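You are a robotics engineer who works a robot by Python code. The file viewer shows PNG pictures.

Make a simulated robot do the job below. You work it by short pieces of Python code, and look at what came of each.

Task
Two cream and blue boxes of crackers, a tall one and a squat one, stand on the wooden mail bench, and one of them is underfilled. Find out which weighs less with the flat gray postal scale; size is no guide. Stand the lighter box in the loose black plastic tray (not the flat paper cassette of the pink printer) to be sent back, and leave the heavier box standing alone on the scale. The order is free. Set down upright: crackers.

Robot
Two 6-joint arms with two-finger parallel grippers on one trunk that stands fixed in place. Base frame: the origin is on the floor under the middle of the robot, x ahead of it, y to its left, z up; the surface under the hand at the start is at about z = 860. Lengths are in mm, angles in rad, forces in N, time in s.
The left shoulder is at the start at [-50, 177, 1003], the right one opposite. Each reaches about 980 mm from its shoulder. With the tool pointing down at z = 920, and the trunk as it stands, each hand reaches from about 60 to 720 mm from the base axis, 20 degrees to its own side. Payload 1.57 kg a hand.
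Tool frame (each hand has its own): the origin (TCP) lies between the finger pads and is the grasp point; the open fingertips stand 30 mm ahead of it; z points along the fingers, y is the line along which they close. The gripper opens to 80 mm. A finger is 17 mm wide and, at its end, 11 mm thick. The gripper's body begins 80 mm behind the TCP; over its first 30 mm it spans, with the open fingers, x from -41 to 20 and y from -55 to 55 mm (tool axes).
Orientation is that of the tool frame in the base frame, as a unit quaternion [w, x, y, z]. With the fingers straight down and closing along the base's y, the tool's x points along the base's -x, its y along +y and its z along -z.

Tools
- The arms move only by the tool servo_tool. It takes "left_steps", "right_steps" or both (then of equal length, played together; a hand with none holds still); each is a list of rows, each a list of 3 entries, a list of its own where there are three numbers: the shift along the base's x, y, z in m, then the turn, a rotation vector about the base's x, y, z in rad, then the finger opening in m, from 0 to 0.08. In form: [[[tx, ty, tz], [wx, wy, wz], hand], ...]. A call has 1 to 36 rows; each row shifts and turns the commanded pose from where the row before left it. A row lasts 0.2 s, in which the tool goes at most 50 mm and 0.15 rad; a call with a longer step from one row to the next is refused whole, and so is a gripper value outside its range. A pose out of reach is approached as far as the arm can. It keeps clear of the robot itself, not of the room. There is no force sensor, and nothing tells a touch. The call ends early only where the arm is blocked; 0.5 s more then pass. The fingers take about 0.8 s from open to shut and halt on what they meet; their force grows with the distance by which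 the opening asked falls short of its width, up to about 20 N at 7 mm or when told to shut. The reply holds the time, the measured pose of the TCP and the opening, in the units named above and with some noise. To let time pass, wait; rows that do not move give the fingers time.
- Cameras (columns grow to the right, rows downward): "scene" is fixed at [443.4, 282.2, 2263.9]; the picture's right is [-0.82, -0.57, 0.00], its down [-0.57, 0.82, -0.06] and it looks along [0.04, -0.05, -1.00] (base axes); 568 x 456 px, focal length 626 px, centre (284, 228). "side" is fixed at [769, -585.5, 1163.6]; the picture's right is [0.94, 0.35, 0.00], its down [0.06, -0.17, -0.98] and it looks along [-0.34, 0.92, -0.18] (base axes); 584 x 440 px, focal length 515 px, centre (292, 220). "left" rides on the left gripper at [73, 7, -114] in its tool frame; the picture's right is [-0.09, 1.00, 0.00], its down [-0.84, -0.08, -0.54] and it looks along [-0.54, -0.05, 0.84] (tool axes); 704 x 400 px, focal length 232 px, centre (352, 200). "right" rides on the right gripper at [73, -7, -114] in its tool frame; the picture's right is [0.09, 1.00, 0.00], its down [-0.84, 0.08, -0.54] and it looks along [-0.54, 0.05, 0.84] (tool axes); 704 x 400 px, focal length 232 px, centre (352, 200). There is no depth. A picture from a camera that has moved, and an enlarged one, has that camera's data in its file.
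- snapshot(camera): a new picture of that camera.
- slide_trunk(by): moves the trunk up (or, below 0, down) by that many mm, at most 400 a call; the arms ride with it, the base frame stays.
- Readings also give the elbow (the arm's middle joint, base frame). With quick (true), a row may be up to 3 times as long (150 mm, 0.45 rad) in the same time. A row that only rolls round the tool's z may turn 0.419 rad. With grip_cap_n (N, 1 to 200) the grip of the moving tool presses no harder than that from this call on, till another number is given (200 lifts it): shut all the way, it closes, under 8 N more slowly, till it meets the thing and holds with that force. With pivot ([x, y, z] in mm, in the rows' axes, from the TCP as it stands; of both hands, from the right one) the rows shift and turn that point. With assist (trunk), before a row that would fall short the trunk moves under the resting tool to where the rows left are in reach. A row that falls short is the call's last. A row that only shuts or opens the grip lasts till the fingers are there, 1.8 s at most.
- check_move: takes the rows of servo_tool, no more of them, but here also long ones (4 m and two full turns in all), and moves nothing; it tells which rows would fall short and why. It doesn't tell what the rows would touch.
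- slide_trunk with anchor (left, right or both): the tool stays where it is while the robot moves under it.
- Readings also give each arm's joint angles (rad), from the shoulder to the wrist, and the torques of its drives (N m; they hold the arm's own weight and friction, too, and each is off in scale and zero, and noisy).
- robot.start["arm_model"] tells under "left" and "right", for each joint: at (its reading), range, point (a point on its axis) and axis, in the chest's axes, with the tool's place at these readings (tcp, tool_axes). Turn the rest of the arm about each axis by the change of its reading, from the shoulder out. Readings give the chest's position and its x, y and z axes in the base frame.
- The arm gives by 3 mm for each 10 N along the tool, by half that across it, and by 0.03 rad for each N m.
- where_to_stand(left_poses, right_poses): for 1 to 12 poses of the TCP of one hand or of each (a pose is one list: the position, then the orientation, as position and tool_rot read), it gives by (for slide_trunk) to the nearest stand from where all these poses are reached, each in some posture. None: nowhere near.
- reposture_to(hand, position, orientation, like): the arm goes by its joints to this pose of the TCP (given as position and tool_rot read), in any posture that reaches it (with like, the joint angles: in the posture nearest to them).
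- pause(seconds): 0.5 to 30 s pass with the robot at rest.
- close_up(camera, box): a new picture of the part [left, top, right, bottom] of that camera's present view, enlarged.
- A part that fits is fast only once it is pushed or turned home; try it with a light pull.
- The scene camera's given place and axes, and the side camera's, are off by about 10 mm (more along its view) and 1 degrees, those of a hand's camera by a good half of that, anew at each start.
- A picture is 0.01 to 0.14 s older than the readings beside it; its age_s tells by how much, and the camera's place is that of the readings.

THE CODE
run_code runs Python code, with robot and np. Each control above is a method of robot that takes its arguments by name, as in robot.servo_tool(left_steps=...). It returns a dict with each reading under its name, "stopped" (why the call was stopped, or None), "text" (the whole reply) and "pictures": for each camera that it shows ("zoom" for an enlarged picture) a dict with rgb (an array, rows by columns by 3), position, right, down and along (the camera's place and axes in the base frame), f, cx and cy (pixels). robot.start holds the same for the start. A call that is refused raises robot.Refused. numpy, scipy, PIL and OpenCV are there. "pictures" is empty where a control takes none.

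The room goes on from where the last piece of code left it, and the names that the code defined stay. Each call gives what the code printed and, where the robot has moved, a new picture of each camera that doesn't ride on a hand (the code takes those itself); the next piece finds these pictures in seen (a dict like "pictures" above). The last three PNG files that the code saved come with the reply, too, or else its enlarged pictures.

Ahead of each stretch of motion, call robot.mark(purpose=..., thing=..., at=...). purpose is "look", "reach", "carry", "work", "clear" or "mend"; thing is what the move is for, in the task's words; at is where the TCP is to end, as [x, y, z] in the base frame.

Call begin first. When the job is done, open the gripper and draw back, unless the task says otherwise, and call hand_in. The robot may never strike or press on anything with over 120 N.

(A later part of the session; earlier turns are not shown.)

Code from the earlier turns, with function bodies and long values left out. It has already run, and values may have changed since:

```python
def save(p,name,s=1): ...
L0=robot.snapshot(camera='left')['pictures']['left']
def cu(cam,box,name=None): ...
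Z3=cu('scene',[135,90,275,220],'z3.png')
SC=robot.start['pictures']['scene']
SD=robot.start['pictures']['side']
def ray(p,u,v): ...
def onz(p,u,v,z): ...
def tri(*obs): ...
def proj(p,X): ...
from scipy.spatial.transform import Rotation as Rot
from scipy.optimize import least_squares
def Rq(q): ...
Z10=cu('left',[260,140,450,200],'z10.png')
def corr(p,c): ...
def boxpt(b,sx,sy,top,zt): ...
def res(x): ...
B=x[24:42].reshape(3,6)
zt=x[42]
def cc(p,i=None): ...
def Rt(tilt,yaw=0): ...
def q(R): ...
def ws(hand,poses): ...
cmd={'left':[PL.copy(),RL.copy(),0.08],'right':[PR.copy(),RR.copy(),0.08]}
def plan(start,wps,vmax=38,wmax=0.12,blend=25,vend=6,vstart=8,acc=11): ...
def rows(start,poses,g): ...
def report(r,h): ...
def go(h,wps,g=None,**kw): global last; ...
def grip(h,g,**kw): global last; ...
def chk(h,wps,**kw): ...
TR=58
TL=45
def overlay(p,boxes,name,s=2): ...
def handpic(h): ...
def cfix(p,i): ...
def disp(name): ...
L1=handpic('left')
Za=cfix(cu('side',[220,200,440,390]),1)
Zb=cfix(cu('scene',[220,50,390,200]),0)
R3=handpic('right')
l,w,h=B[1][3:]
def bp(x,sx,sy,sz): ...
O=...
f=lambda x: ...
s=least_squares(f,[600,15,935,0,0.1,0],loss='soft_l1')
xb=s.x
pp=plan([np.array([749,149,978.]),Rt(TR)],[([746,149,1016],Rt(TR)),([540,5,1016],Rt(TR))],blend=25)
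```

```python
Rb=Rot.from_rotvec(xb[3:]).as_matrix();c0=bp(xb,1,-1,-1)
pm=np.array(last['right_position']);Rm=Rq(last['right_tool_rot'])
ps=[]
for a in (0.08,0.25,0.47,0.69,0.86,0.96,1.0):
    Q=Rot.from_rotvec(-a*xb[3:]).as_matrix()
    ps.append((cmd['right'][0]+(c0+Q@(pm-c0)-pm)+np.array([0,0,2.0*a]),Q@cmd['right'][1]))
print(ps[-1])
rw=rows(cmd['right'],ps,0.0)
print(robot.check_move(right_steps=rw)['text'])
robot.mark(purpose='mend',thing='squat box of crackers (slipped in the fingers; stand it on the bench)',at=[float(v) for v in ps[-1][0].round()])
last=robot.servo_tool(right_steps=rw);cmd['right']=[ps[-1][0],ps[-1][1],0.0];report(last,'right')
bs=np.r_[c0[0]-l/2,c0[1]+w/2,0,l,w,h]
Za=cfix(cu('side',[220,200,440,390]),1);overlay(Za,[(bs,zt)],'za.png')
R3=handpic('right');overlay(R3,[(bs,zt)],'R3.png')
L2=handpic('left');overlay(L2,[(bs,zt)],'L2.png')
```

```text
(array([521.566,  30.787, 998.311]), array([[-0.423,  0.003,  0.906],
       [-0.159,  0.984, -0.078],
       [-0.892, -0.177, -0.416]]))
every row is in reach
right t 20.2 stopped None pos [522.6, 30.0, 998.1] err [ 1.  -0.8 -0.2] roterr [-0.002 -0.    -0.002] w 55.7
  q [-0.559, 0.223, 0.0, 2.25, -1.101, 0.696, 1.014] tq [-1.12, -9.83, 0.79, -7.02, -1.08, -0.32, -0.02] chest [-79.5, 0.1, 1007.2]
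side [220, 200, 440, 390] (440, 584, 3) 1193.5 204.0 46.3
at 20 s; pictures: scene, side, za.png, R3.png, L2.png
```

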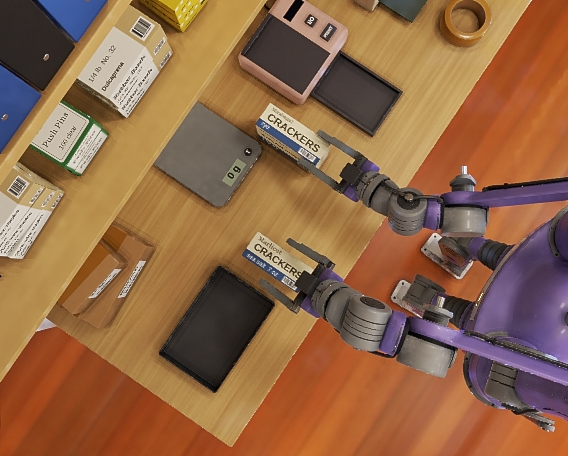

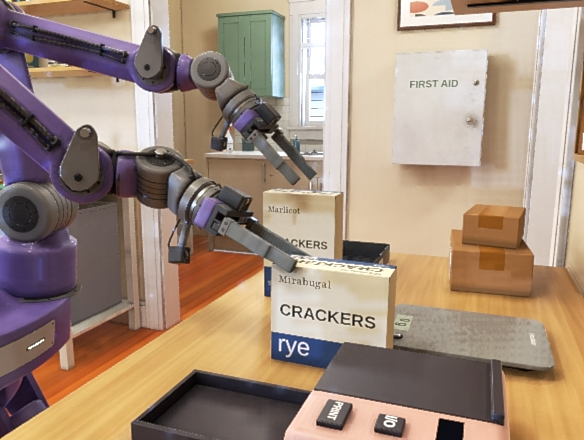

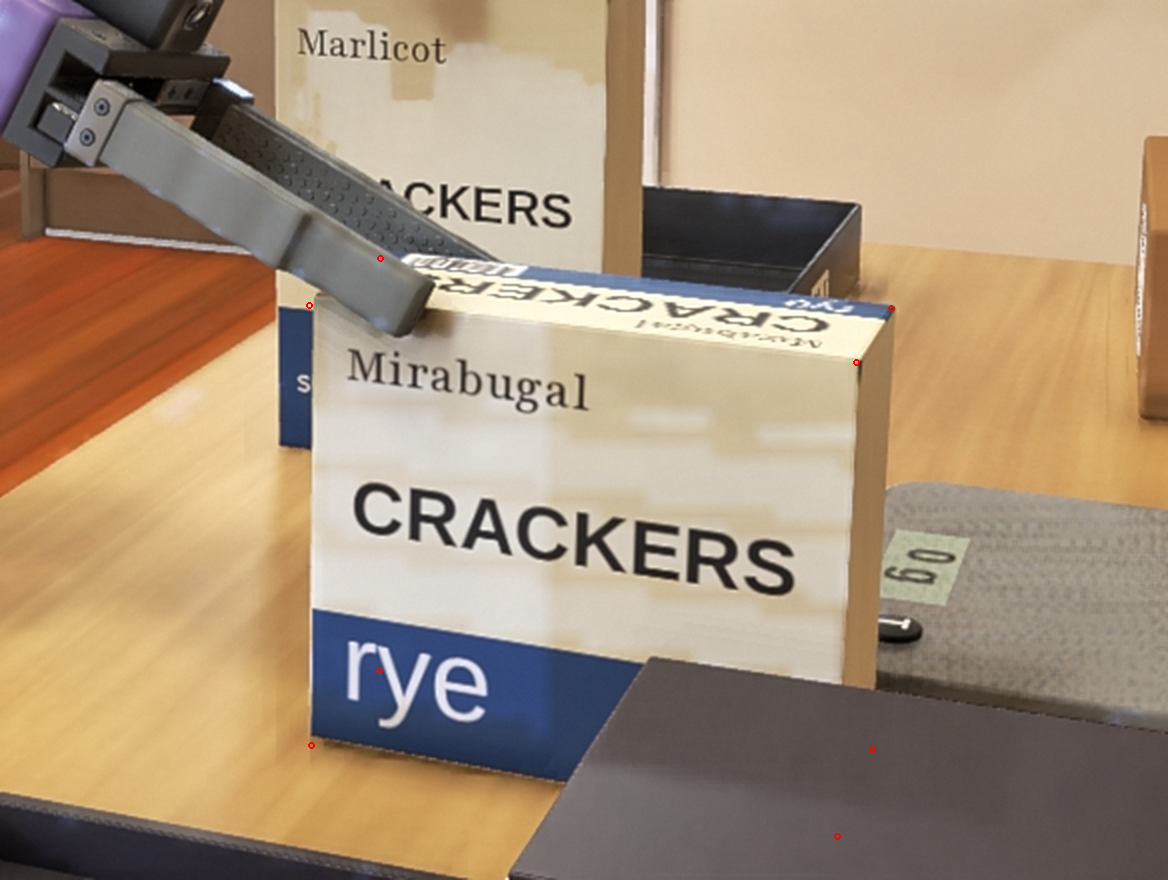

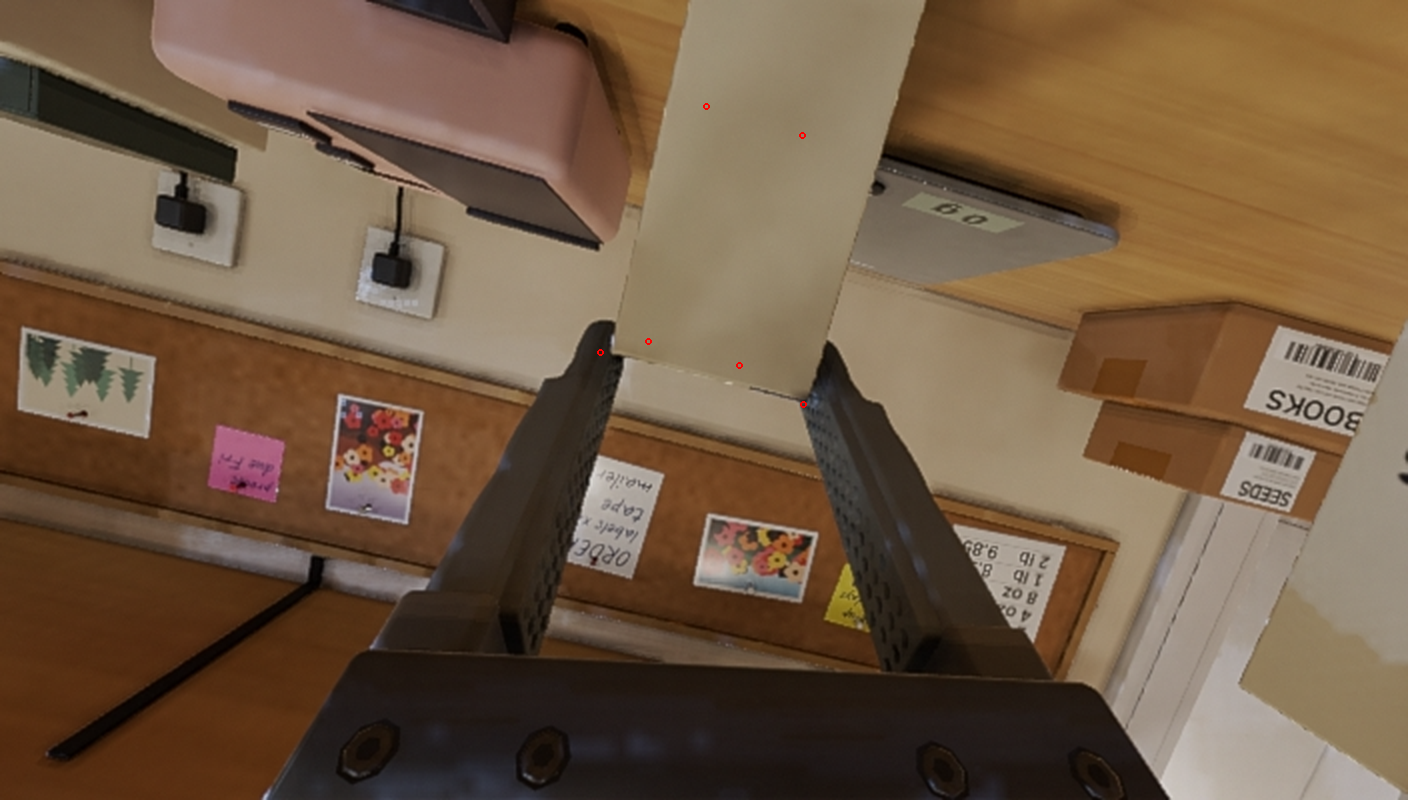

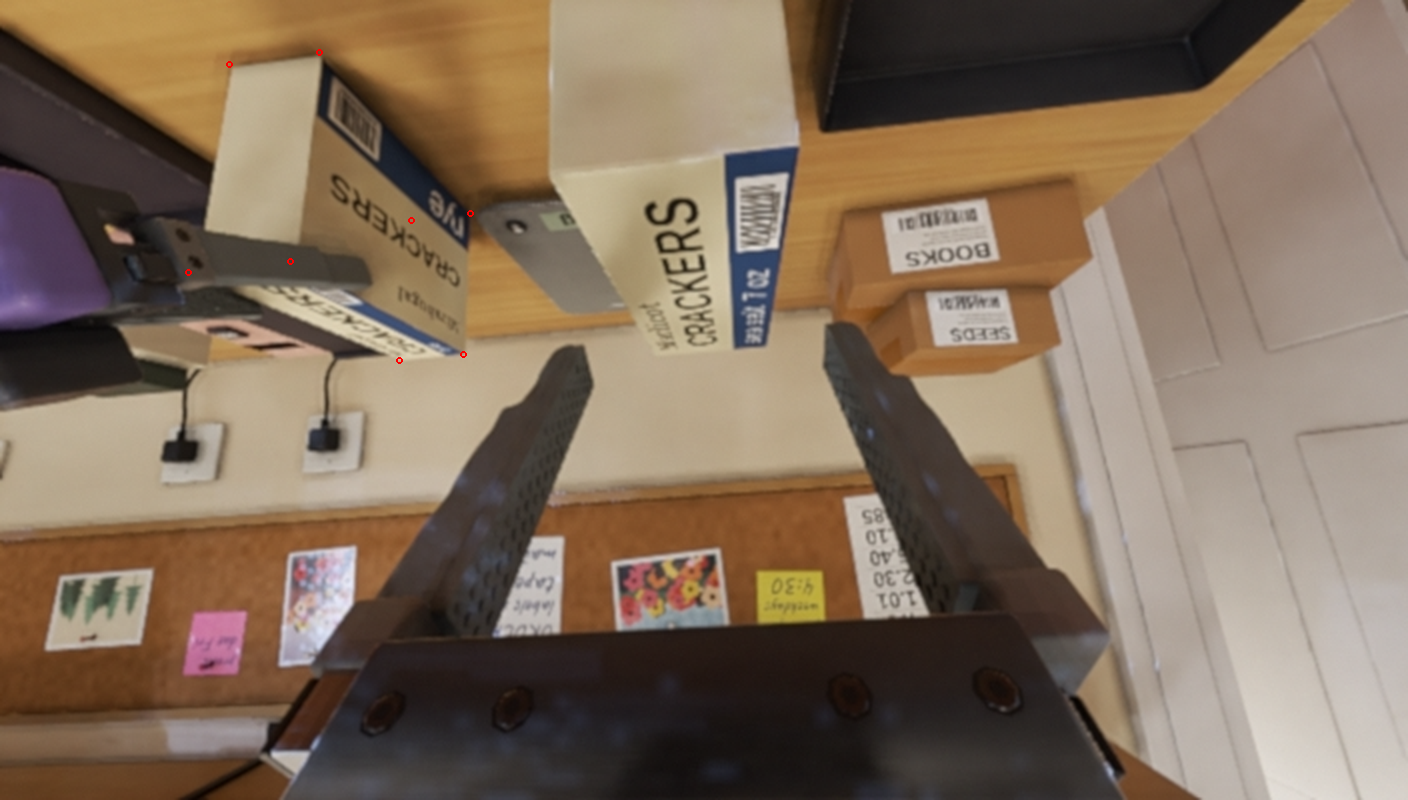

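```python
robot.mark(purpose='mend',thing='squat box of crackers (stand it on the bench, set the fingers for a new grip)',at=[575,27,956])
p=cmd['right'][0]+[0,0,-2.5]
last=robot.servo_tool(right_steps=[[[0,0,-0.0025],[0,0,0],0.0],[[0,0,0],[0,0,0],0.0],[[0,0,0],[0,0,0],0.08]]);cmd['right']=[p,cmd['right'][1],0.08];report(last,'right')
Zb=cfix(cu('scene',[220,50,390,200]),0);overlay(Zb,[(bs,zt)],'zb.png')
Za=cfix(cu('side',[220,200,440,390]),1);overlay(Za,[(bs,zt)],'za.png')
R3=handpic('right');overlay(R3,[(bs,zt)],'R3.png')
```

```text
right t 21.3 stopped None pos [522.5, 29.3, 995.7] err [ 0.9 -1.5 -0.1] roterr [ 0.002  0.004 -0.   ] w 79.4
  q [-0.557, 0.227, 0.0, 2.257, -1.091, 0.696, 1.009] tq [-0.12, -9.79, -0.13, -7.42, -0.67, -0.22, -0.06] chest [-79.7, 0.0, 1007.2]
scene [220, 50, 390, 200] (456, 568, 3) 1904.3 220.2 541.1
side [220, 200, 440, 390] (440, 584, 3) 1193.5 204.0 46.3
at 21 s; pictures: scene, side, zb.png, za.png, R3.png
```

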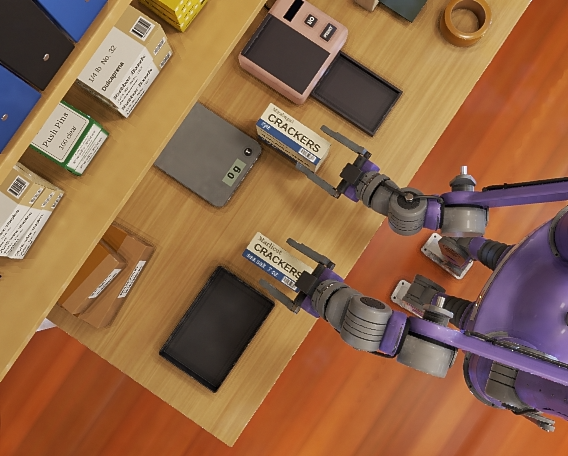

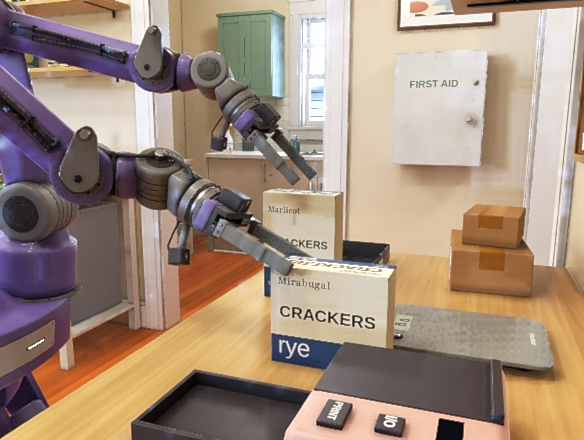

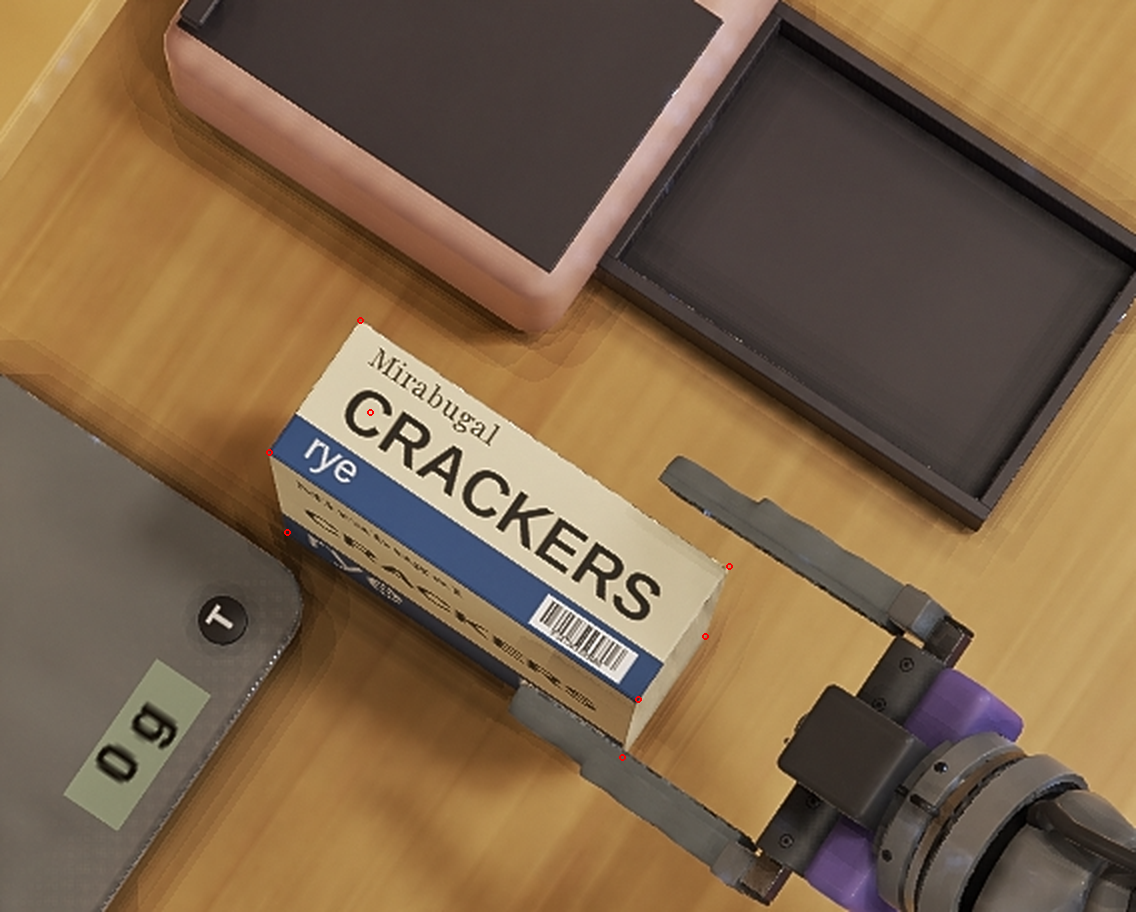

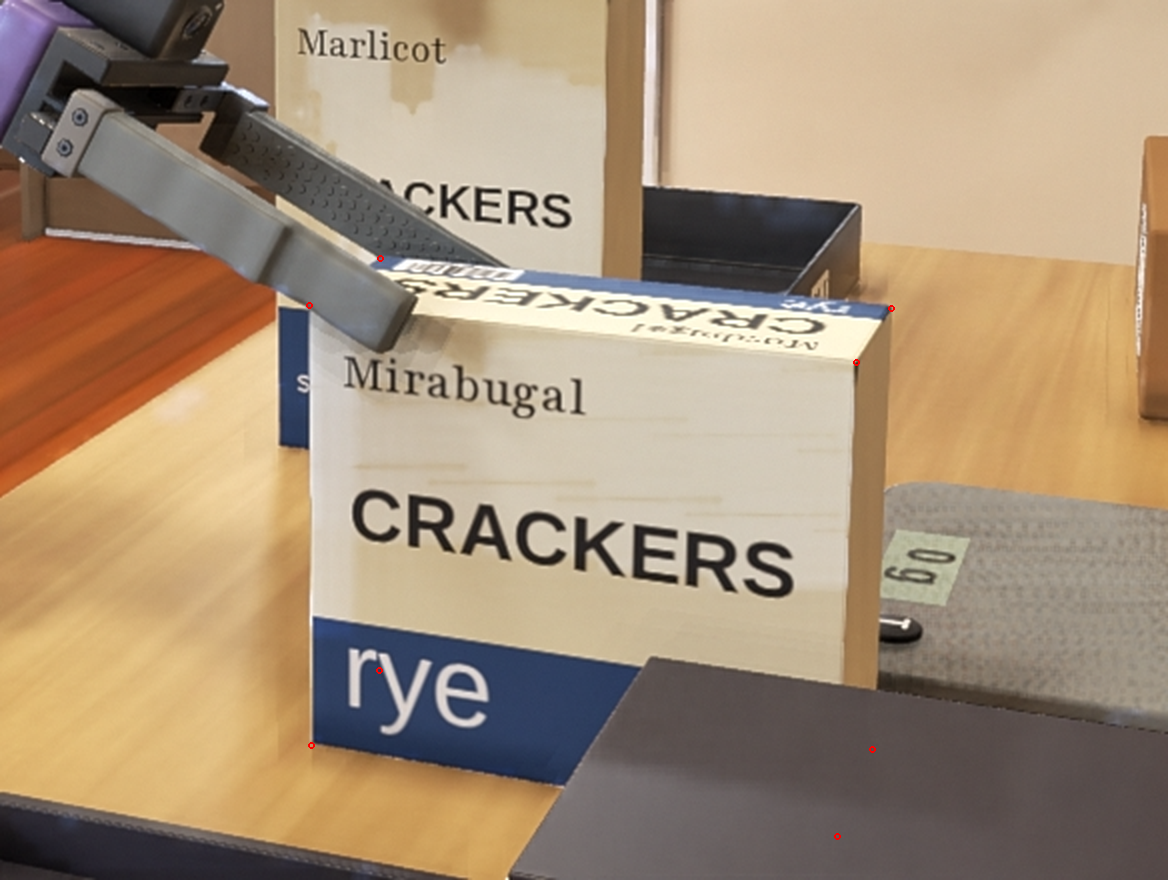

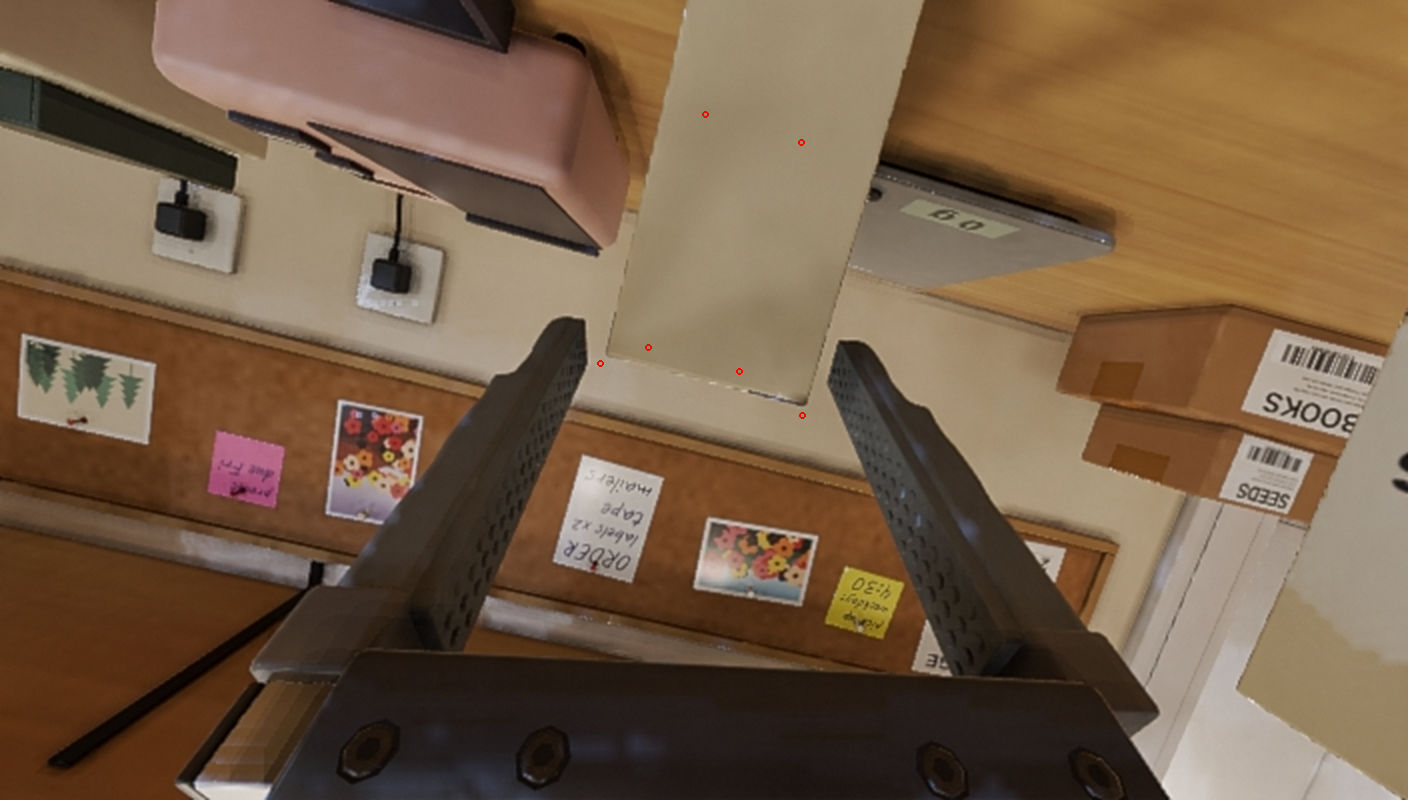

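```python
go('right',[([573,27,955],Rt(TR))],vmax=22,wmax=0.07)
robot.mark(purpose='reach',thing='tall box of crackers',at=[460,260,1013])
go('left',[([460,259,1012],Rt(TL))],vmax=25)
grip('left',0.0)
gL=np.array(last['left_position'])
Za=cfix(cu('side',[170,130,440,390]),1);overlay(Za,[(bs,zt),(B[0],zt)],'za.png')
L2=handpic('left');overlay(L2,[(B[0],zt)],'L2.png')
```

```text
right t 22.6 stopped None pos [573.4, 25.7, 952.4] err [ 0.4 -1.3 -2.6] roterr [-0.005 -0.003 -0.003] w 79.4
  q [-0.449, 0.363, 0.0, 2.243, -0.77, 0.609, 0.864] tq [-1.61, -11.13, 0.26, -6.98, -0.61, -0.59, -0.03] chest [-79.6, 0.0, 1007.2]
left t 24.1 stopped None pos [461.1, 262.3, 1011.4] err [ 1.1  3.3 -0.6] roterr [0.002 0.001 0.001] w 80.1
  q [0.251, -0.141, 0.0, 1.99, 0.312, 0.695, -0.4] tq [0.13, -6.17, 1.42, -14.5, 0.21, -0.55, 0.05] chest [-79.6, 0.0, 1007.2]
left t 25.5 stopped None pos [460.8, 262.5, 1011.3] err [ 0.8  3.5 -0.7] roterr [0.002 0.004 0.001] w 53.8
  q [0.251, -0.143, 0.0, 1.99, 0.309, 0.695, -0.396] tq [0.02, -6.17, 1.32, -15.05, 0.48, -0.83, 0.05] chest [-79.6, 0.0, 1007.2]
side [170, 130, 440, 390] (440, 584, 3) 872.1 270.0 152.3
at 26 s; pictures: scene, side, za.png, L2.png
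```

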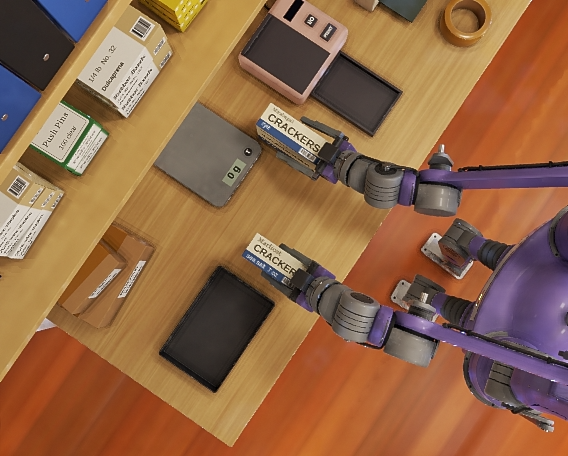

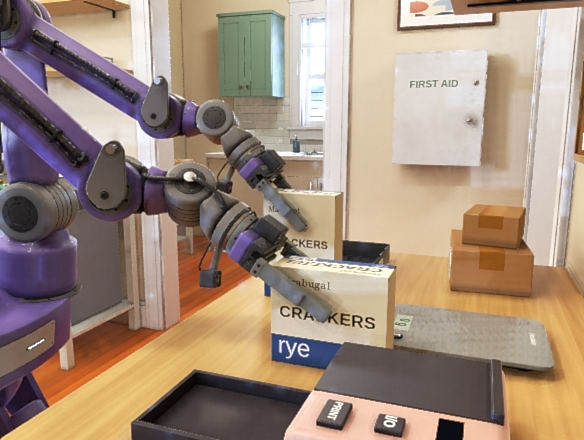

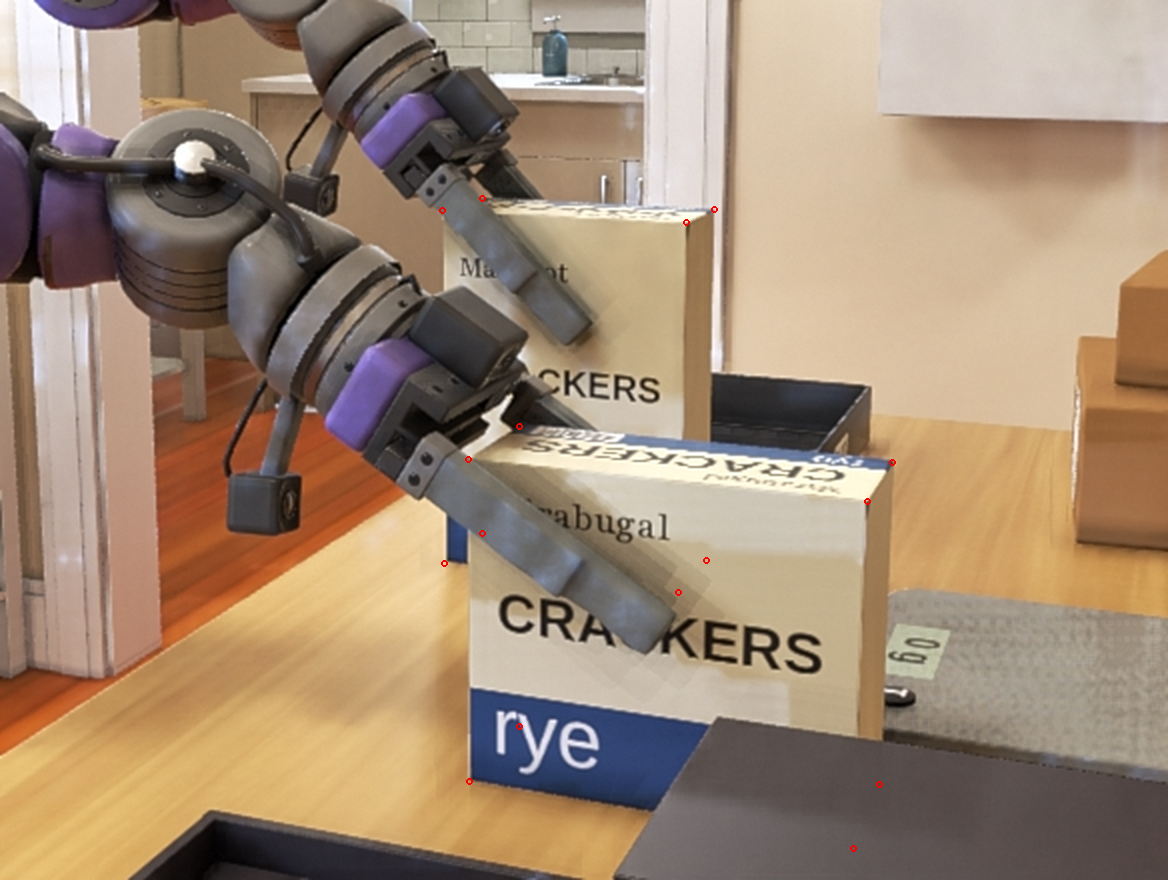

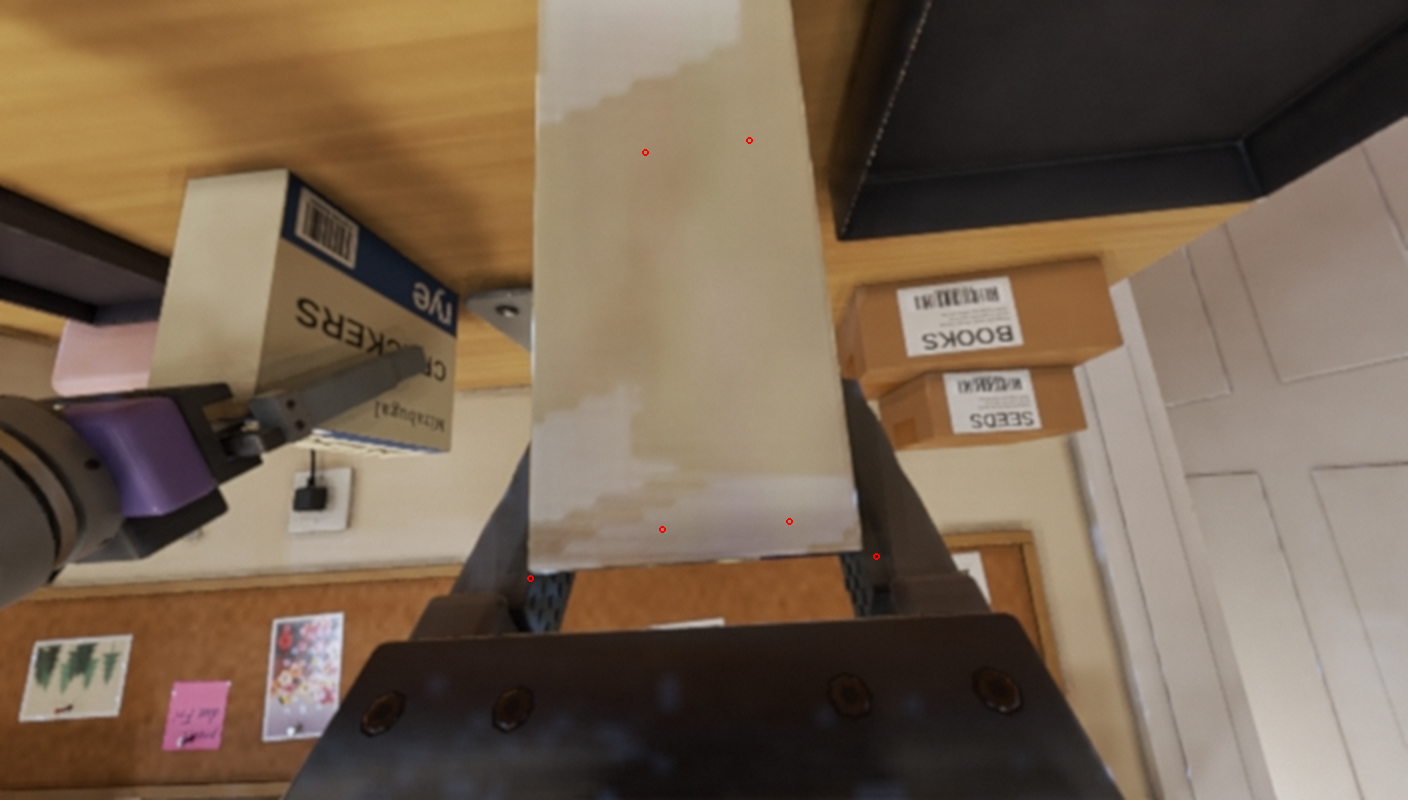

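```python
robot.mark(purpose='carry',thing='tall box of crackers',at=[748,149,1029])
go('left',[([462,259,1064],Rt(TL)),([746,149,1066],Rt(TL)),([747,149,1040],Rt(TL))],blend=26,vmax=30,acc=8,vstart=6,vend=4)
tp=np.array(last['left_position'])
Z=cfix(cu('side',[340,150,580,380]),1)
overlay(Z,[(np.r_[tp[0]+9,tp[1],B[0][2:]],tp[2]-151.5)],'z.png')
```

```text
left t 29.2 stopped None pos [748.2, 149.0, 1039.3] err [ 1.2  0.  -0.7] roterr [0.    0.004 0.   ] w 53.8
  q [-0.045, 0.604, 0.0, 1.592, -0.059, 0.656, 0.075] tq [0.02, -15.73, 1.29, -17.93, 0.13, -0.99, -0.01] chest [-79.5, 0.0, 1007.2]
side [340, 150, 580, 380] (440, 584, 3) 985.9 25.4 133.9
at 29 s; pictures: scene, side, z.png
```

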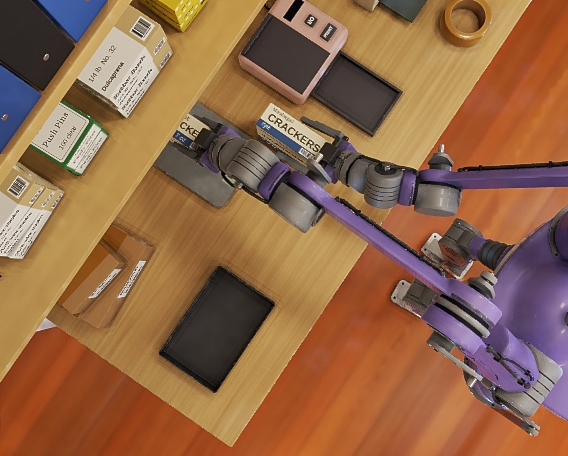

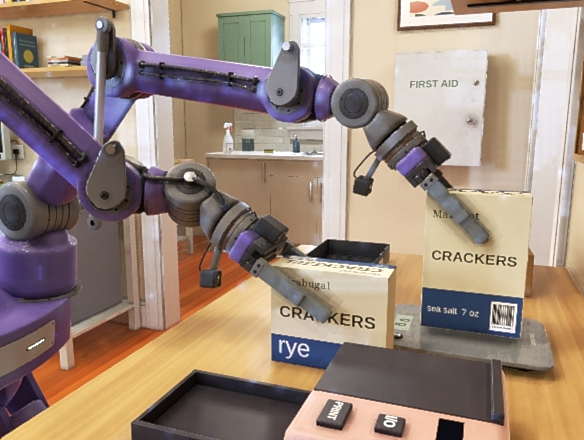

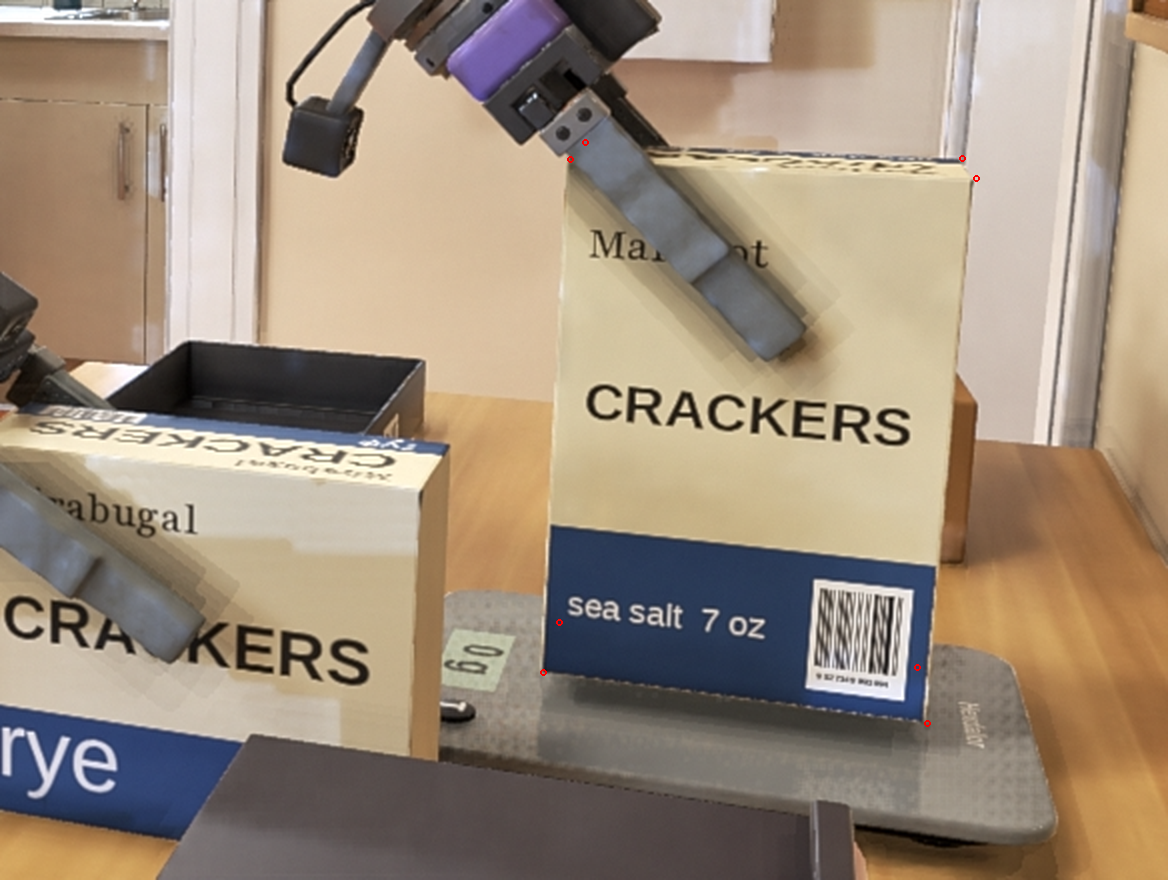

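```python
go('left',[([747,149,1029.3],Rt(TL))],vmax=7,vstart=5,vend=3)
robot.mark(purpose='work',thing='tall box of crackers (weigh it on the postal scale)',at=[748,149,1029])
grip('left',0.08)
robot.pause(seconds=1.0)
disp('d1.png')
robot.pause(seconds=0.5)
disp('d2.png')
L2=handpic('left');save(L2,'L2.png',1.5)
```

```text
left t 30.1 stopped None pos [747.7, 148.4, 1029.5] err [ 0.7 -0.6  0.2] roterr [0.    0.004 0.   ] w 53.8
  q [-0.045, 0.606, 0.0, 1.62, -0.059, 0.656, 0.075] tq [-0.36, -15.51, 1.31, -17.26, -0.1, -1.08, 0.08] chest [-79.5, 0.0, 1007.3]
left t 30.9 stopped None pos [747.8, 148.4, 1029.5] err [ 0.8 -0.6  0.2] roterr [0.    0.004 0.   ] w 79.9
  q [-0.045, 0.607, 0.0, 1.618, -0.059, 0.656, 0.075] tq [-0.13, -15.58, 1.33, -16.53, 0.09, -0.7, 0.01] chest [-79.6, 0.0, 1007.2]
at 32 s; pictures: scene, side, d1.png, d2.png, L2.png
```

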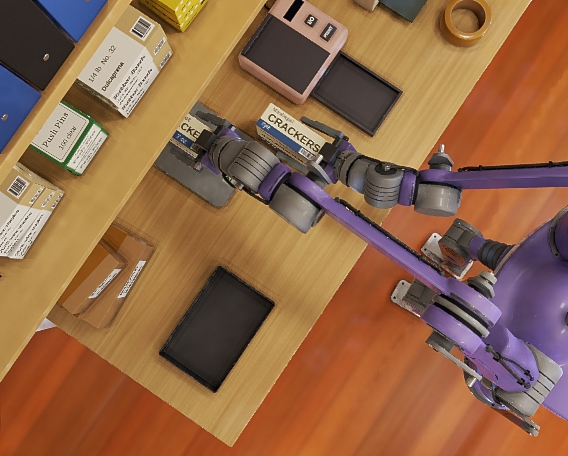

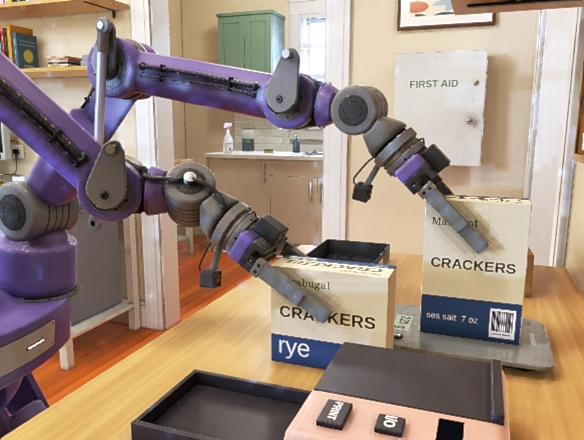

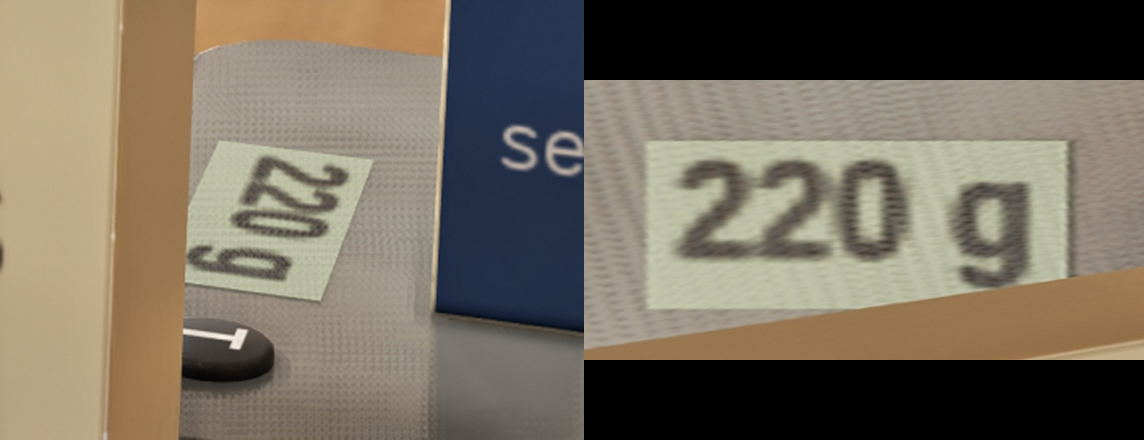

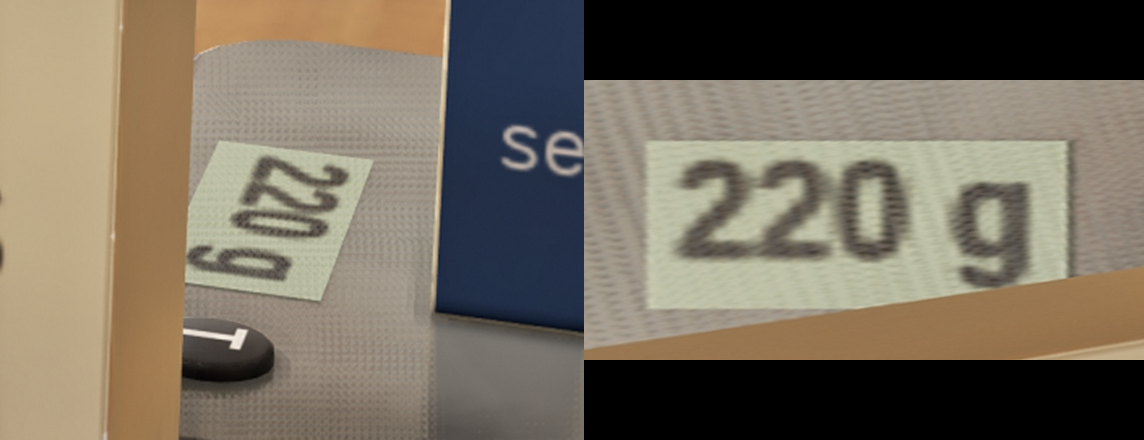

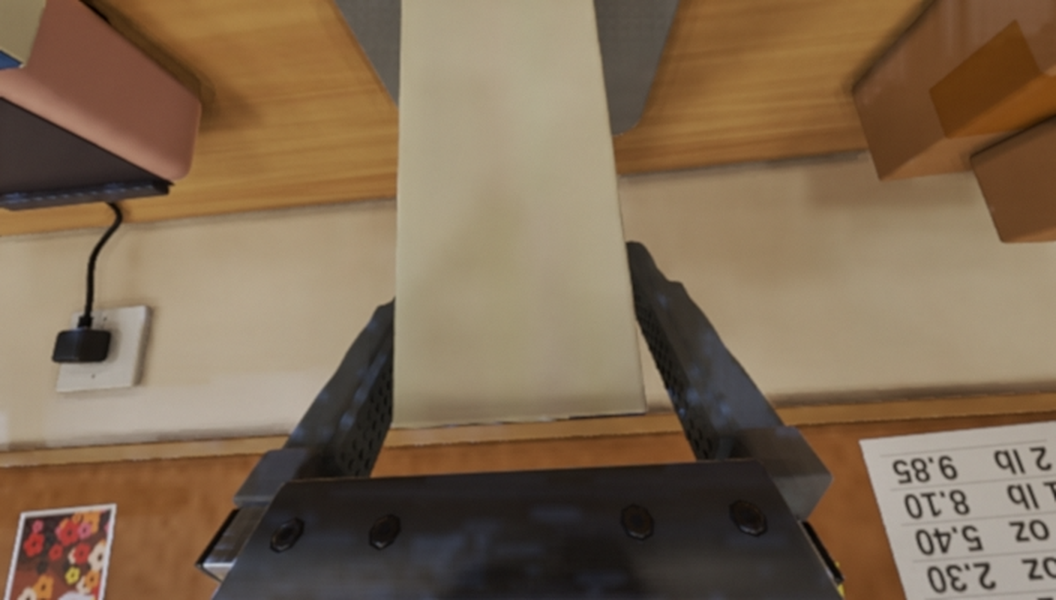

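```python
print('parcel near corners',tri((cc(SC),385/2.5,618/2.5),(cc(SD),1128/2.5,590/2.5),(L1,845/2,211/2)),onz(L1,1073/2,180/2,860),onz(cc(SD),1125/2.5,722/2.5,860))
for t,fz in((2,862),(3,863),(3,866),(4,864)):print(t,fz,proj(L1,boxpt(B[2]-[0,0,0,2*t,2*t,0],1,1,0,fz))*2,proj(L1,boxpt(B[2]-[0,0,0,2*t,2*t,0],1,-1,0,fz))*2)
print(tri((L1,1187/2,39/2),(cc(L0),907/2,347/2)),tri((L1,838/2,79/2),(cc(Z10),292,244)))
W=[([744,149,1076],Rt(TL)),([610,260,1078],Rt(TL,35)),([500,442,1078],Rt(TL,90)),([500,442,1026],Rt(TL,90))]
chk('left',W,blend=26,vmax=30,wmax=0.11,acc=8,vstart=6,vend=4)
for p,R in plan(cmd['left'],W,blend=26,vmax=30,wmax=0.11,acc=8,vstart=6,vend=4):
    yw=np.arctan2(R[1,2],R[0,2]);b=np.r_[p[0]+9*np.cos(yw),p[1]+9*np.sin(yw),yw,B[0][3:]]
    cs=np.array([boxpt(b,a,c,0,p[2]-151.5) for a in(-1,1) for c in(-1,1)])
    print(p.round(),round(np.degrees(yw)),cs.min(0).round(),cs.max(0).round()[:2])
```

```text
parcel near corners (array([698.1, 381.8, 927. ]), [7.7, 40.8, 45.2]) [707.871 586.23  860.   ] [716.646 399.488 860.   ]
2 862 [1188.958   35.796] [821.353  81.04 ]
3 863 [1189.247   35.723] [823.399  80.752]
3 866 [1190.707   39.702] [823.978  84.648]
4 864 [1189.537   35.648] [825.462  80.461]
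(array([575.7, 566.5, 858.8]), [0.8, 0.8]) (array([558.4, 343.5, 879.6]), [3.3, 3.3])
22 rows
every row is in reach
[ 747.  149. 1035.] 0 [691. 122. 884.] [820. 176.]
[ 746.  149. 1049.] 0 [690. 122. 897.] [819. 176.]
[ 741.  152. 1066.] 1 [685. 124. 915.] [815. 180.]
[ 726.  164. 1076.] 5 [668. 133. 925.] [801. 197.]
[ 703.  183. 1077.] 11 [644. 146. 925.] [780. 223.]
[ 681.  202. 1077.] 17 [620. 160. 925.] [759. 249.]
[ 658.  220. 1077.] 22 [596. 174. 926.] [736. 273.]
[ 635.  239. 1078.] 28 [574. 189. 926.] [713. 298.]
[ 614.  258. 1078.] 34 [553. 204. 926.] [690. 322.]
[ 599.  278. 1078.] 40 [539. 221. 926.] [673. 346.]
[ 587.  298. 1078.] 47 [529. 240. 926.] [657. 370.]
[ 574.  319. 1078.] 53 [519. 258. 926.] [640. 394.]
[ 562.  339. 1078.] 59 [510. 278. 926.] [623. 416.]
[ 550.  360. 1078.] 65 [502. 298. 926.] [605. 438.]
[ 537.  380. 1078.] 71 [494. 319. 926.] [587. 458.]
[ 525.  401. 1078.] 77 [487. 340. 926.] [567. 478.]
[ 513.  421. 1078.] 84 [480. 363. 926.] [548. 497.]
[ 503.  437. 1072.] 88 [475. 381. 920.] [532. 511.]
[ 500.  442. 1056.] 90 [473. 386. 905.] [527. 515.]
[ 500.  442. 1040.] 90 [473. 386. 889.] [527. 516.]
[ 500.  442. 1030.] 90 [473. 386. 878.] [527. 516.]
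[ 500.  442. 1026.] 90 [473. 386. 874.] [527. 516.]
at 32 s; pictures: scene, side
```

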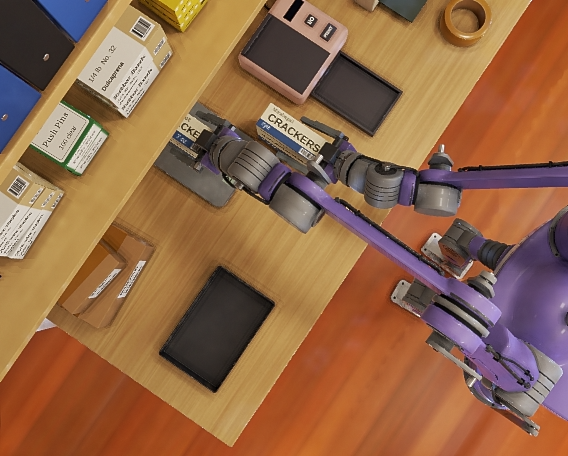

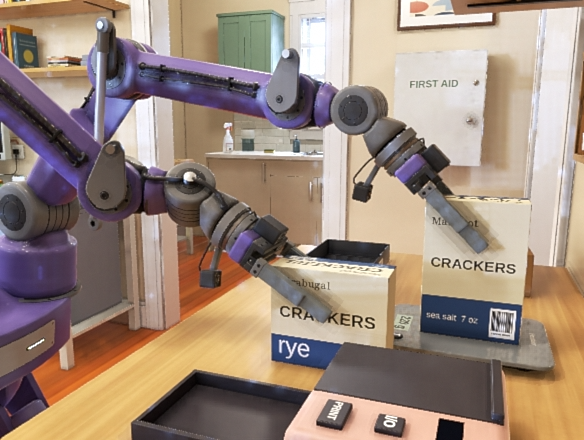

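```python
robot.mark(purpose='carry',thing='tall box of crackers (the lighter one, to the black plastic tray)',at=[500,442,1015])
grip('left',0.0)
gL=np.array(last['left_position']);dL=gL[2]-878
W=[([744,149,1076],Rt(TL)),([610,260,1092],Rt(TL,35)),([500,442,1092],Rt(TL,90)),([500,442,1030],Rt(TL,90))]
if 52<last['left_gripper_width']<55:
    go('left',W,blend=26,vmax=30,wmax=0.11,acc=8,vstart=5,vend=4)
tp=np.array(last['left_position']);bt=np.r_[tp[0],tp[1]+9,np.pi/2,B[0][3:]]
Z=cfix(cu('side',[280,170,420,310]),1);overlay(Z,[(bt,tp[2]-dL)],'z.png')
Zb=cfix(cu('scene',[140,240,320,410]),0);overlay(Zb,[(bt,tp[2]-dL)],'zb.png')
L3=handpic('left');overlay(L3,[(bt,tp[2]-dL)],'L3.png')
```

```text
left t 33.6 stopped None pos [747.8, 148.2, 1029.5] err [ 0.8 -0.8  0.2] roterr [0.    0.004 0.   ] w 53.7
  q [-0.045, 0.607, 0.0, 1.618, -0.061, 0.656, 0.077] tq [0.01, -15.69, 1.4, -16.44, -0.01, -0.7, 0.03] chest [-79.6, 0.0, 1007.2]
left t 38.6 stopped None pos [500.1, 443.4, 1028.5] err [ 0.1  1.4 -1.5] roterr [-0.005 -0.003 -0.001] w 53.7
  q [0.211, 0.363, 0.0, 1.785, -0.757, 1.326, 1.513] tq [0.88, -12.95, 1.41, -16.4, -1.16, -0.12, 0.01] chest [-79.5, 0.1, 1007.2]
side [280, 170, 420, 310] (440, 584, 3) 1619.7 109.7 157.1
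scene [140, 240, 320, 410] (456, 568, 3) 1680.3 428.8 -32.2
at 39 s; pictures: scene, side, z.png, zb.png, L3.png
```

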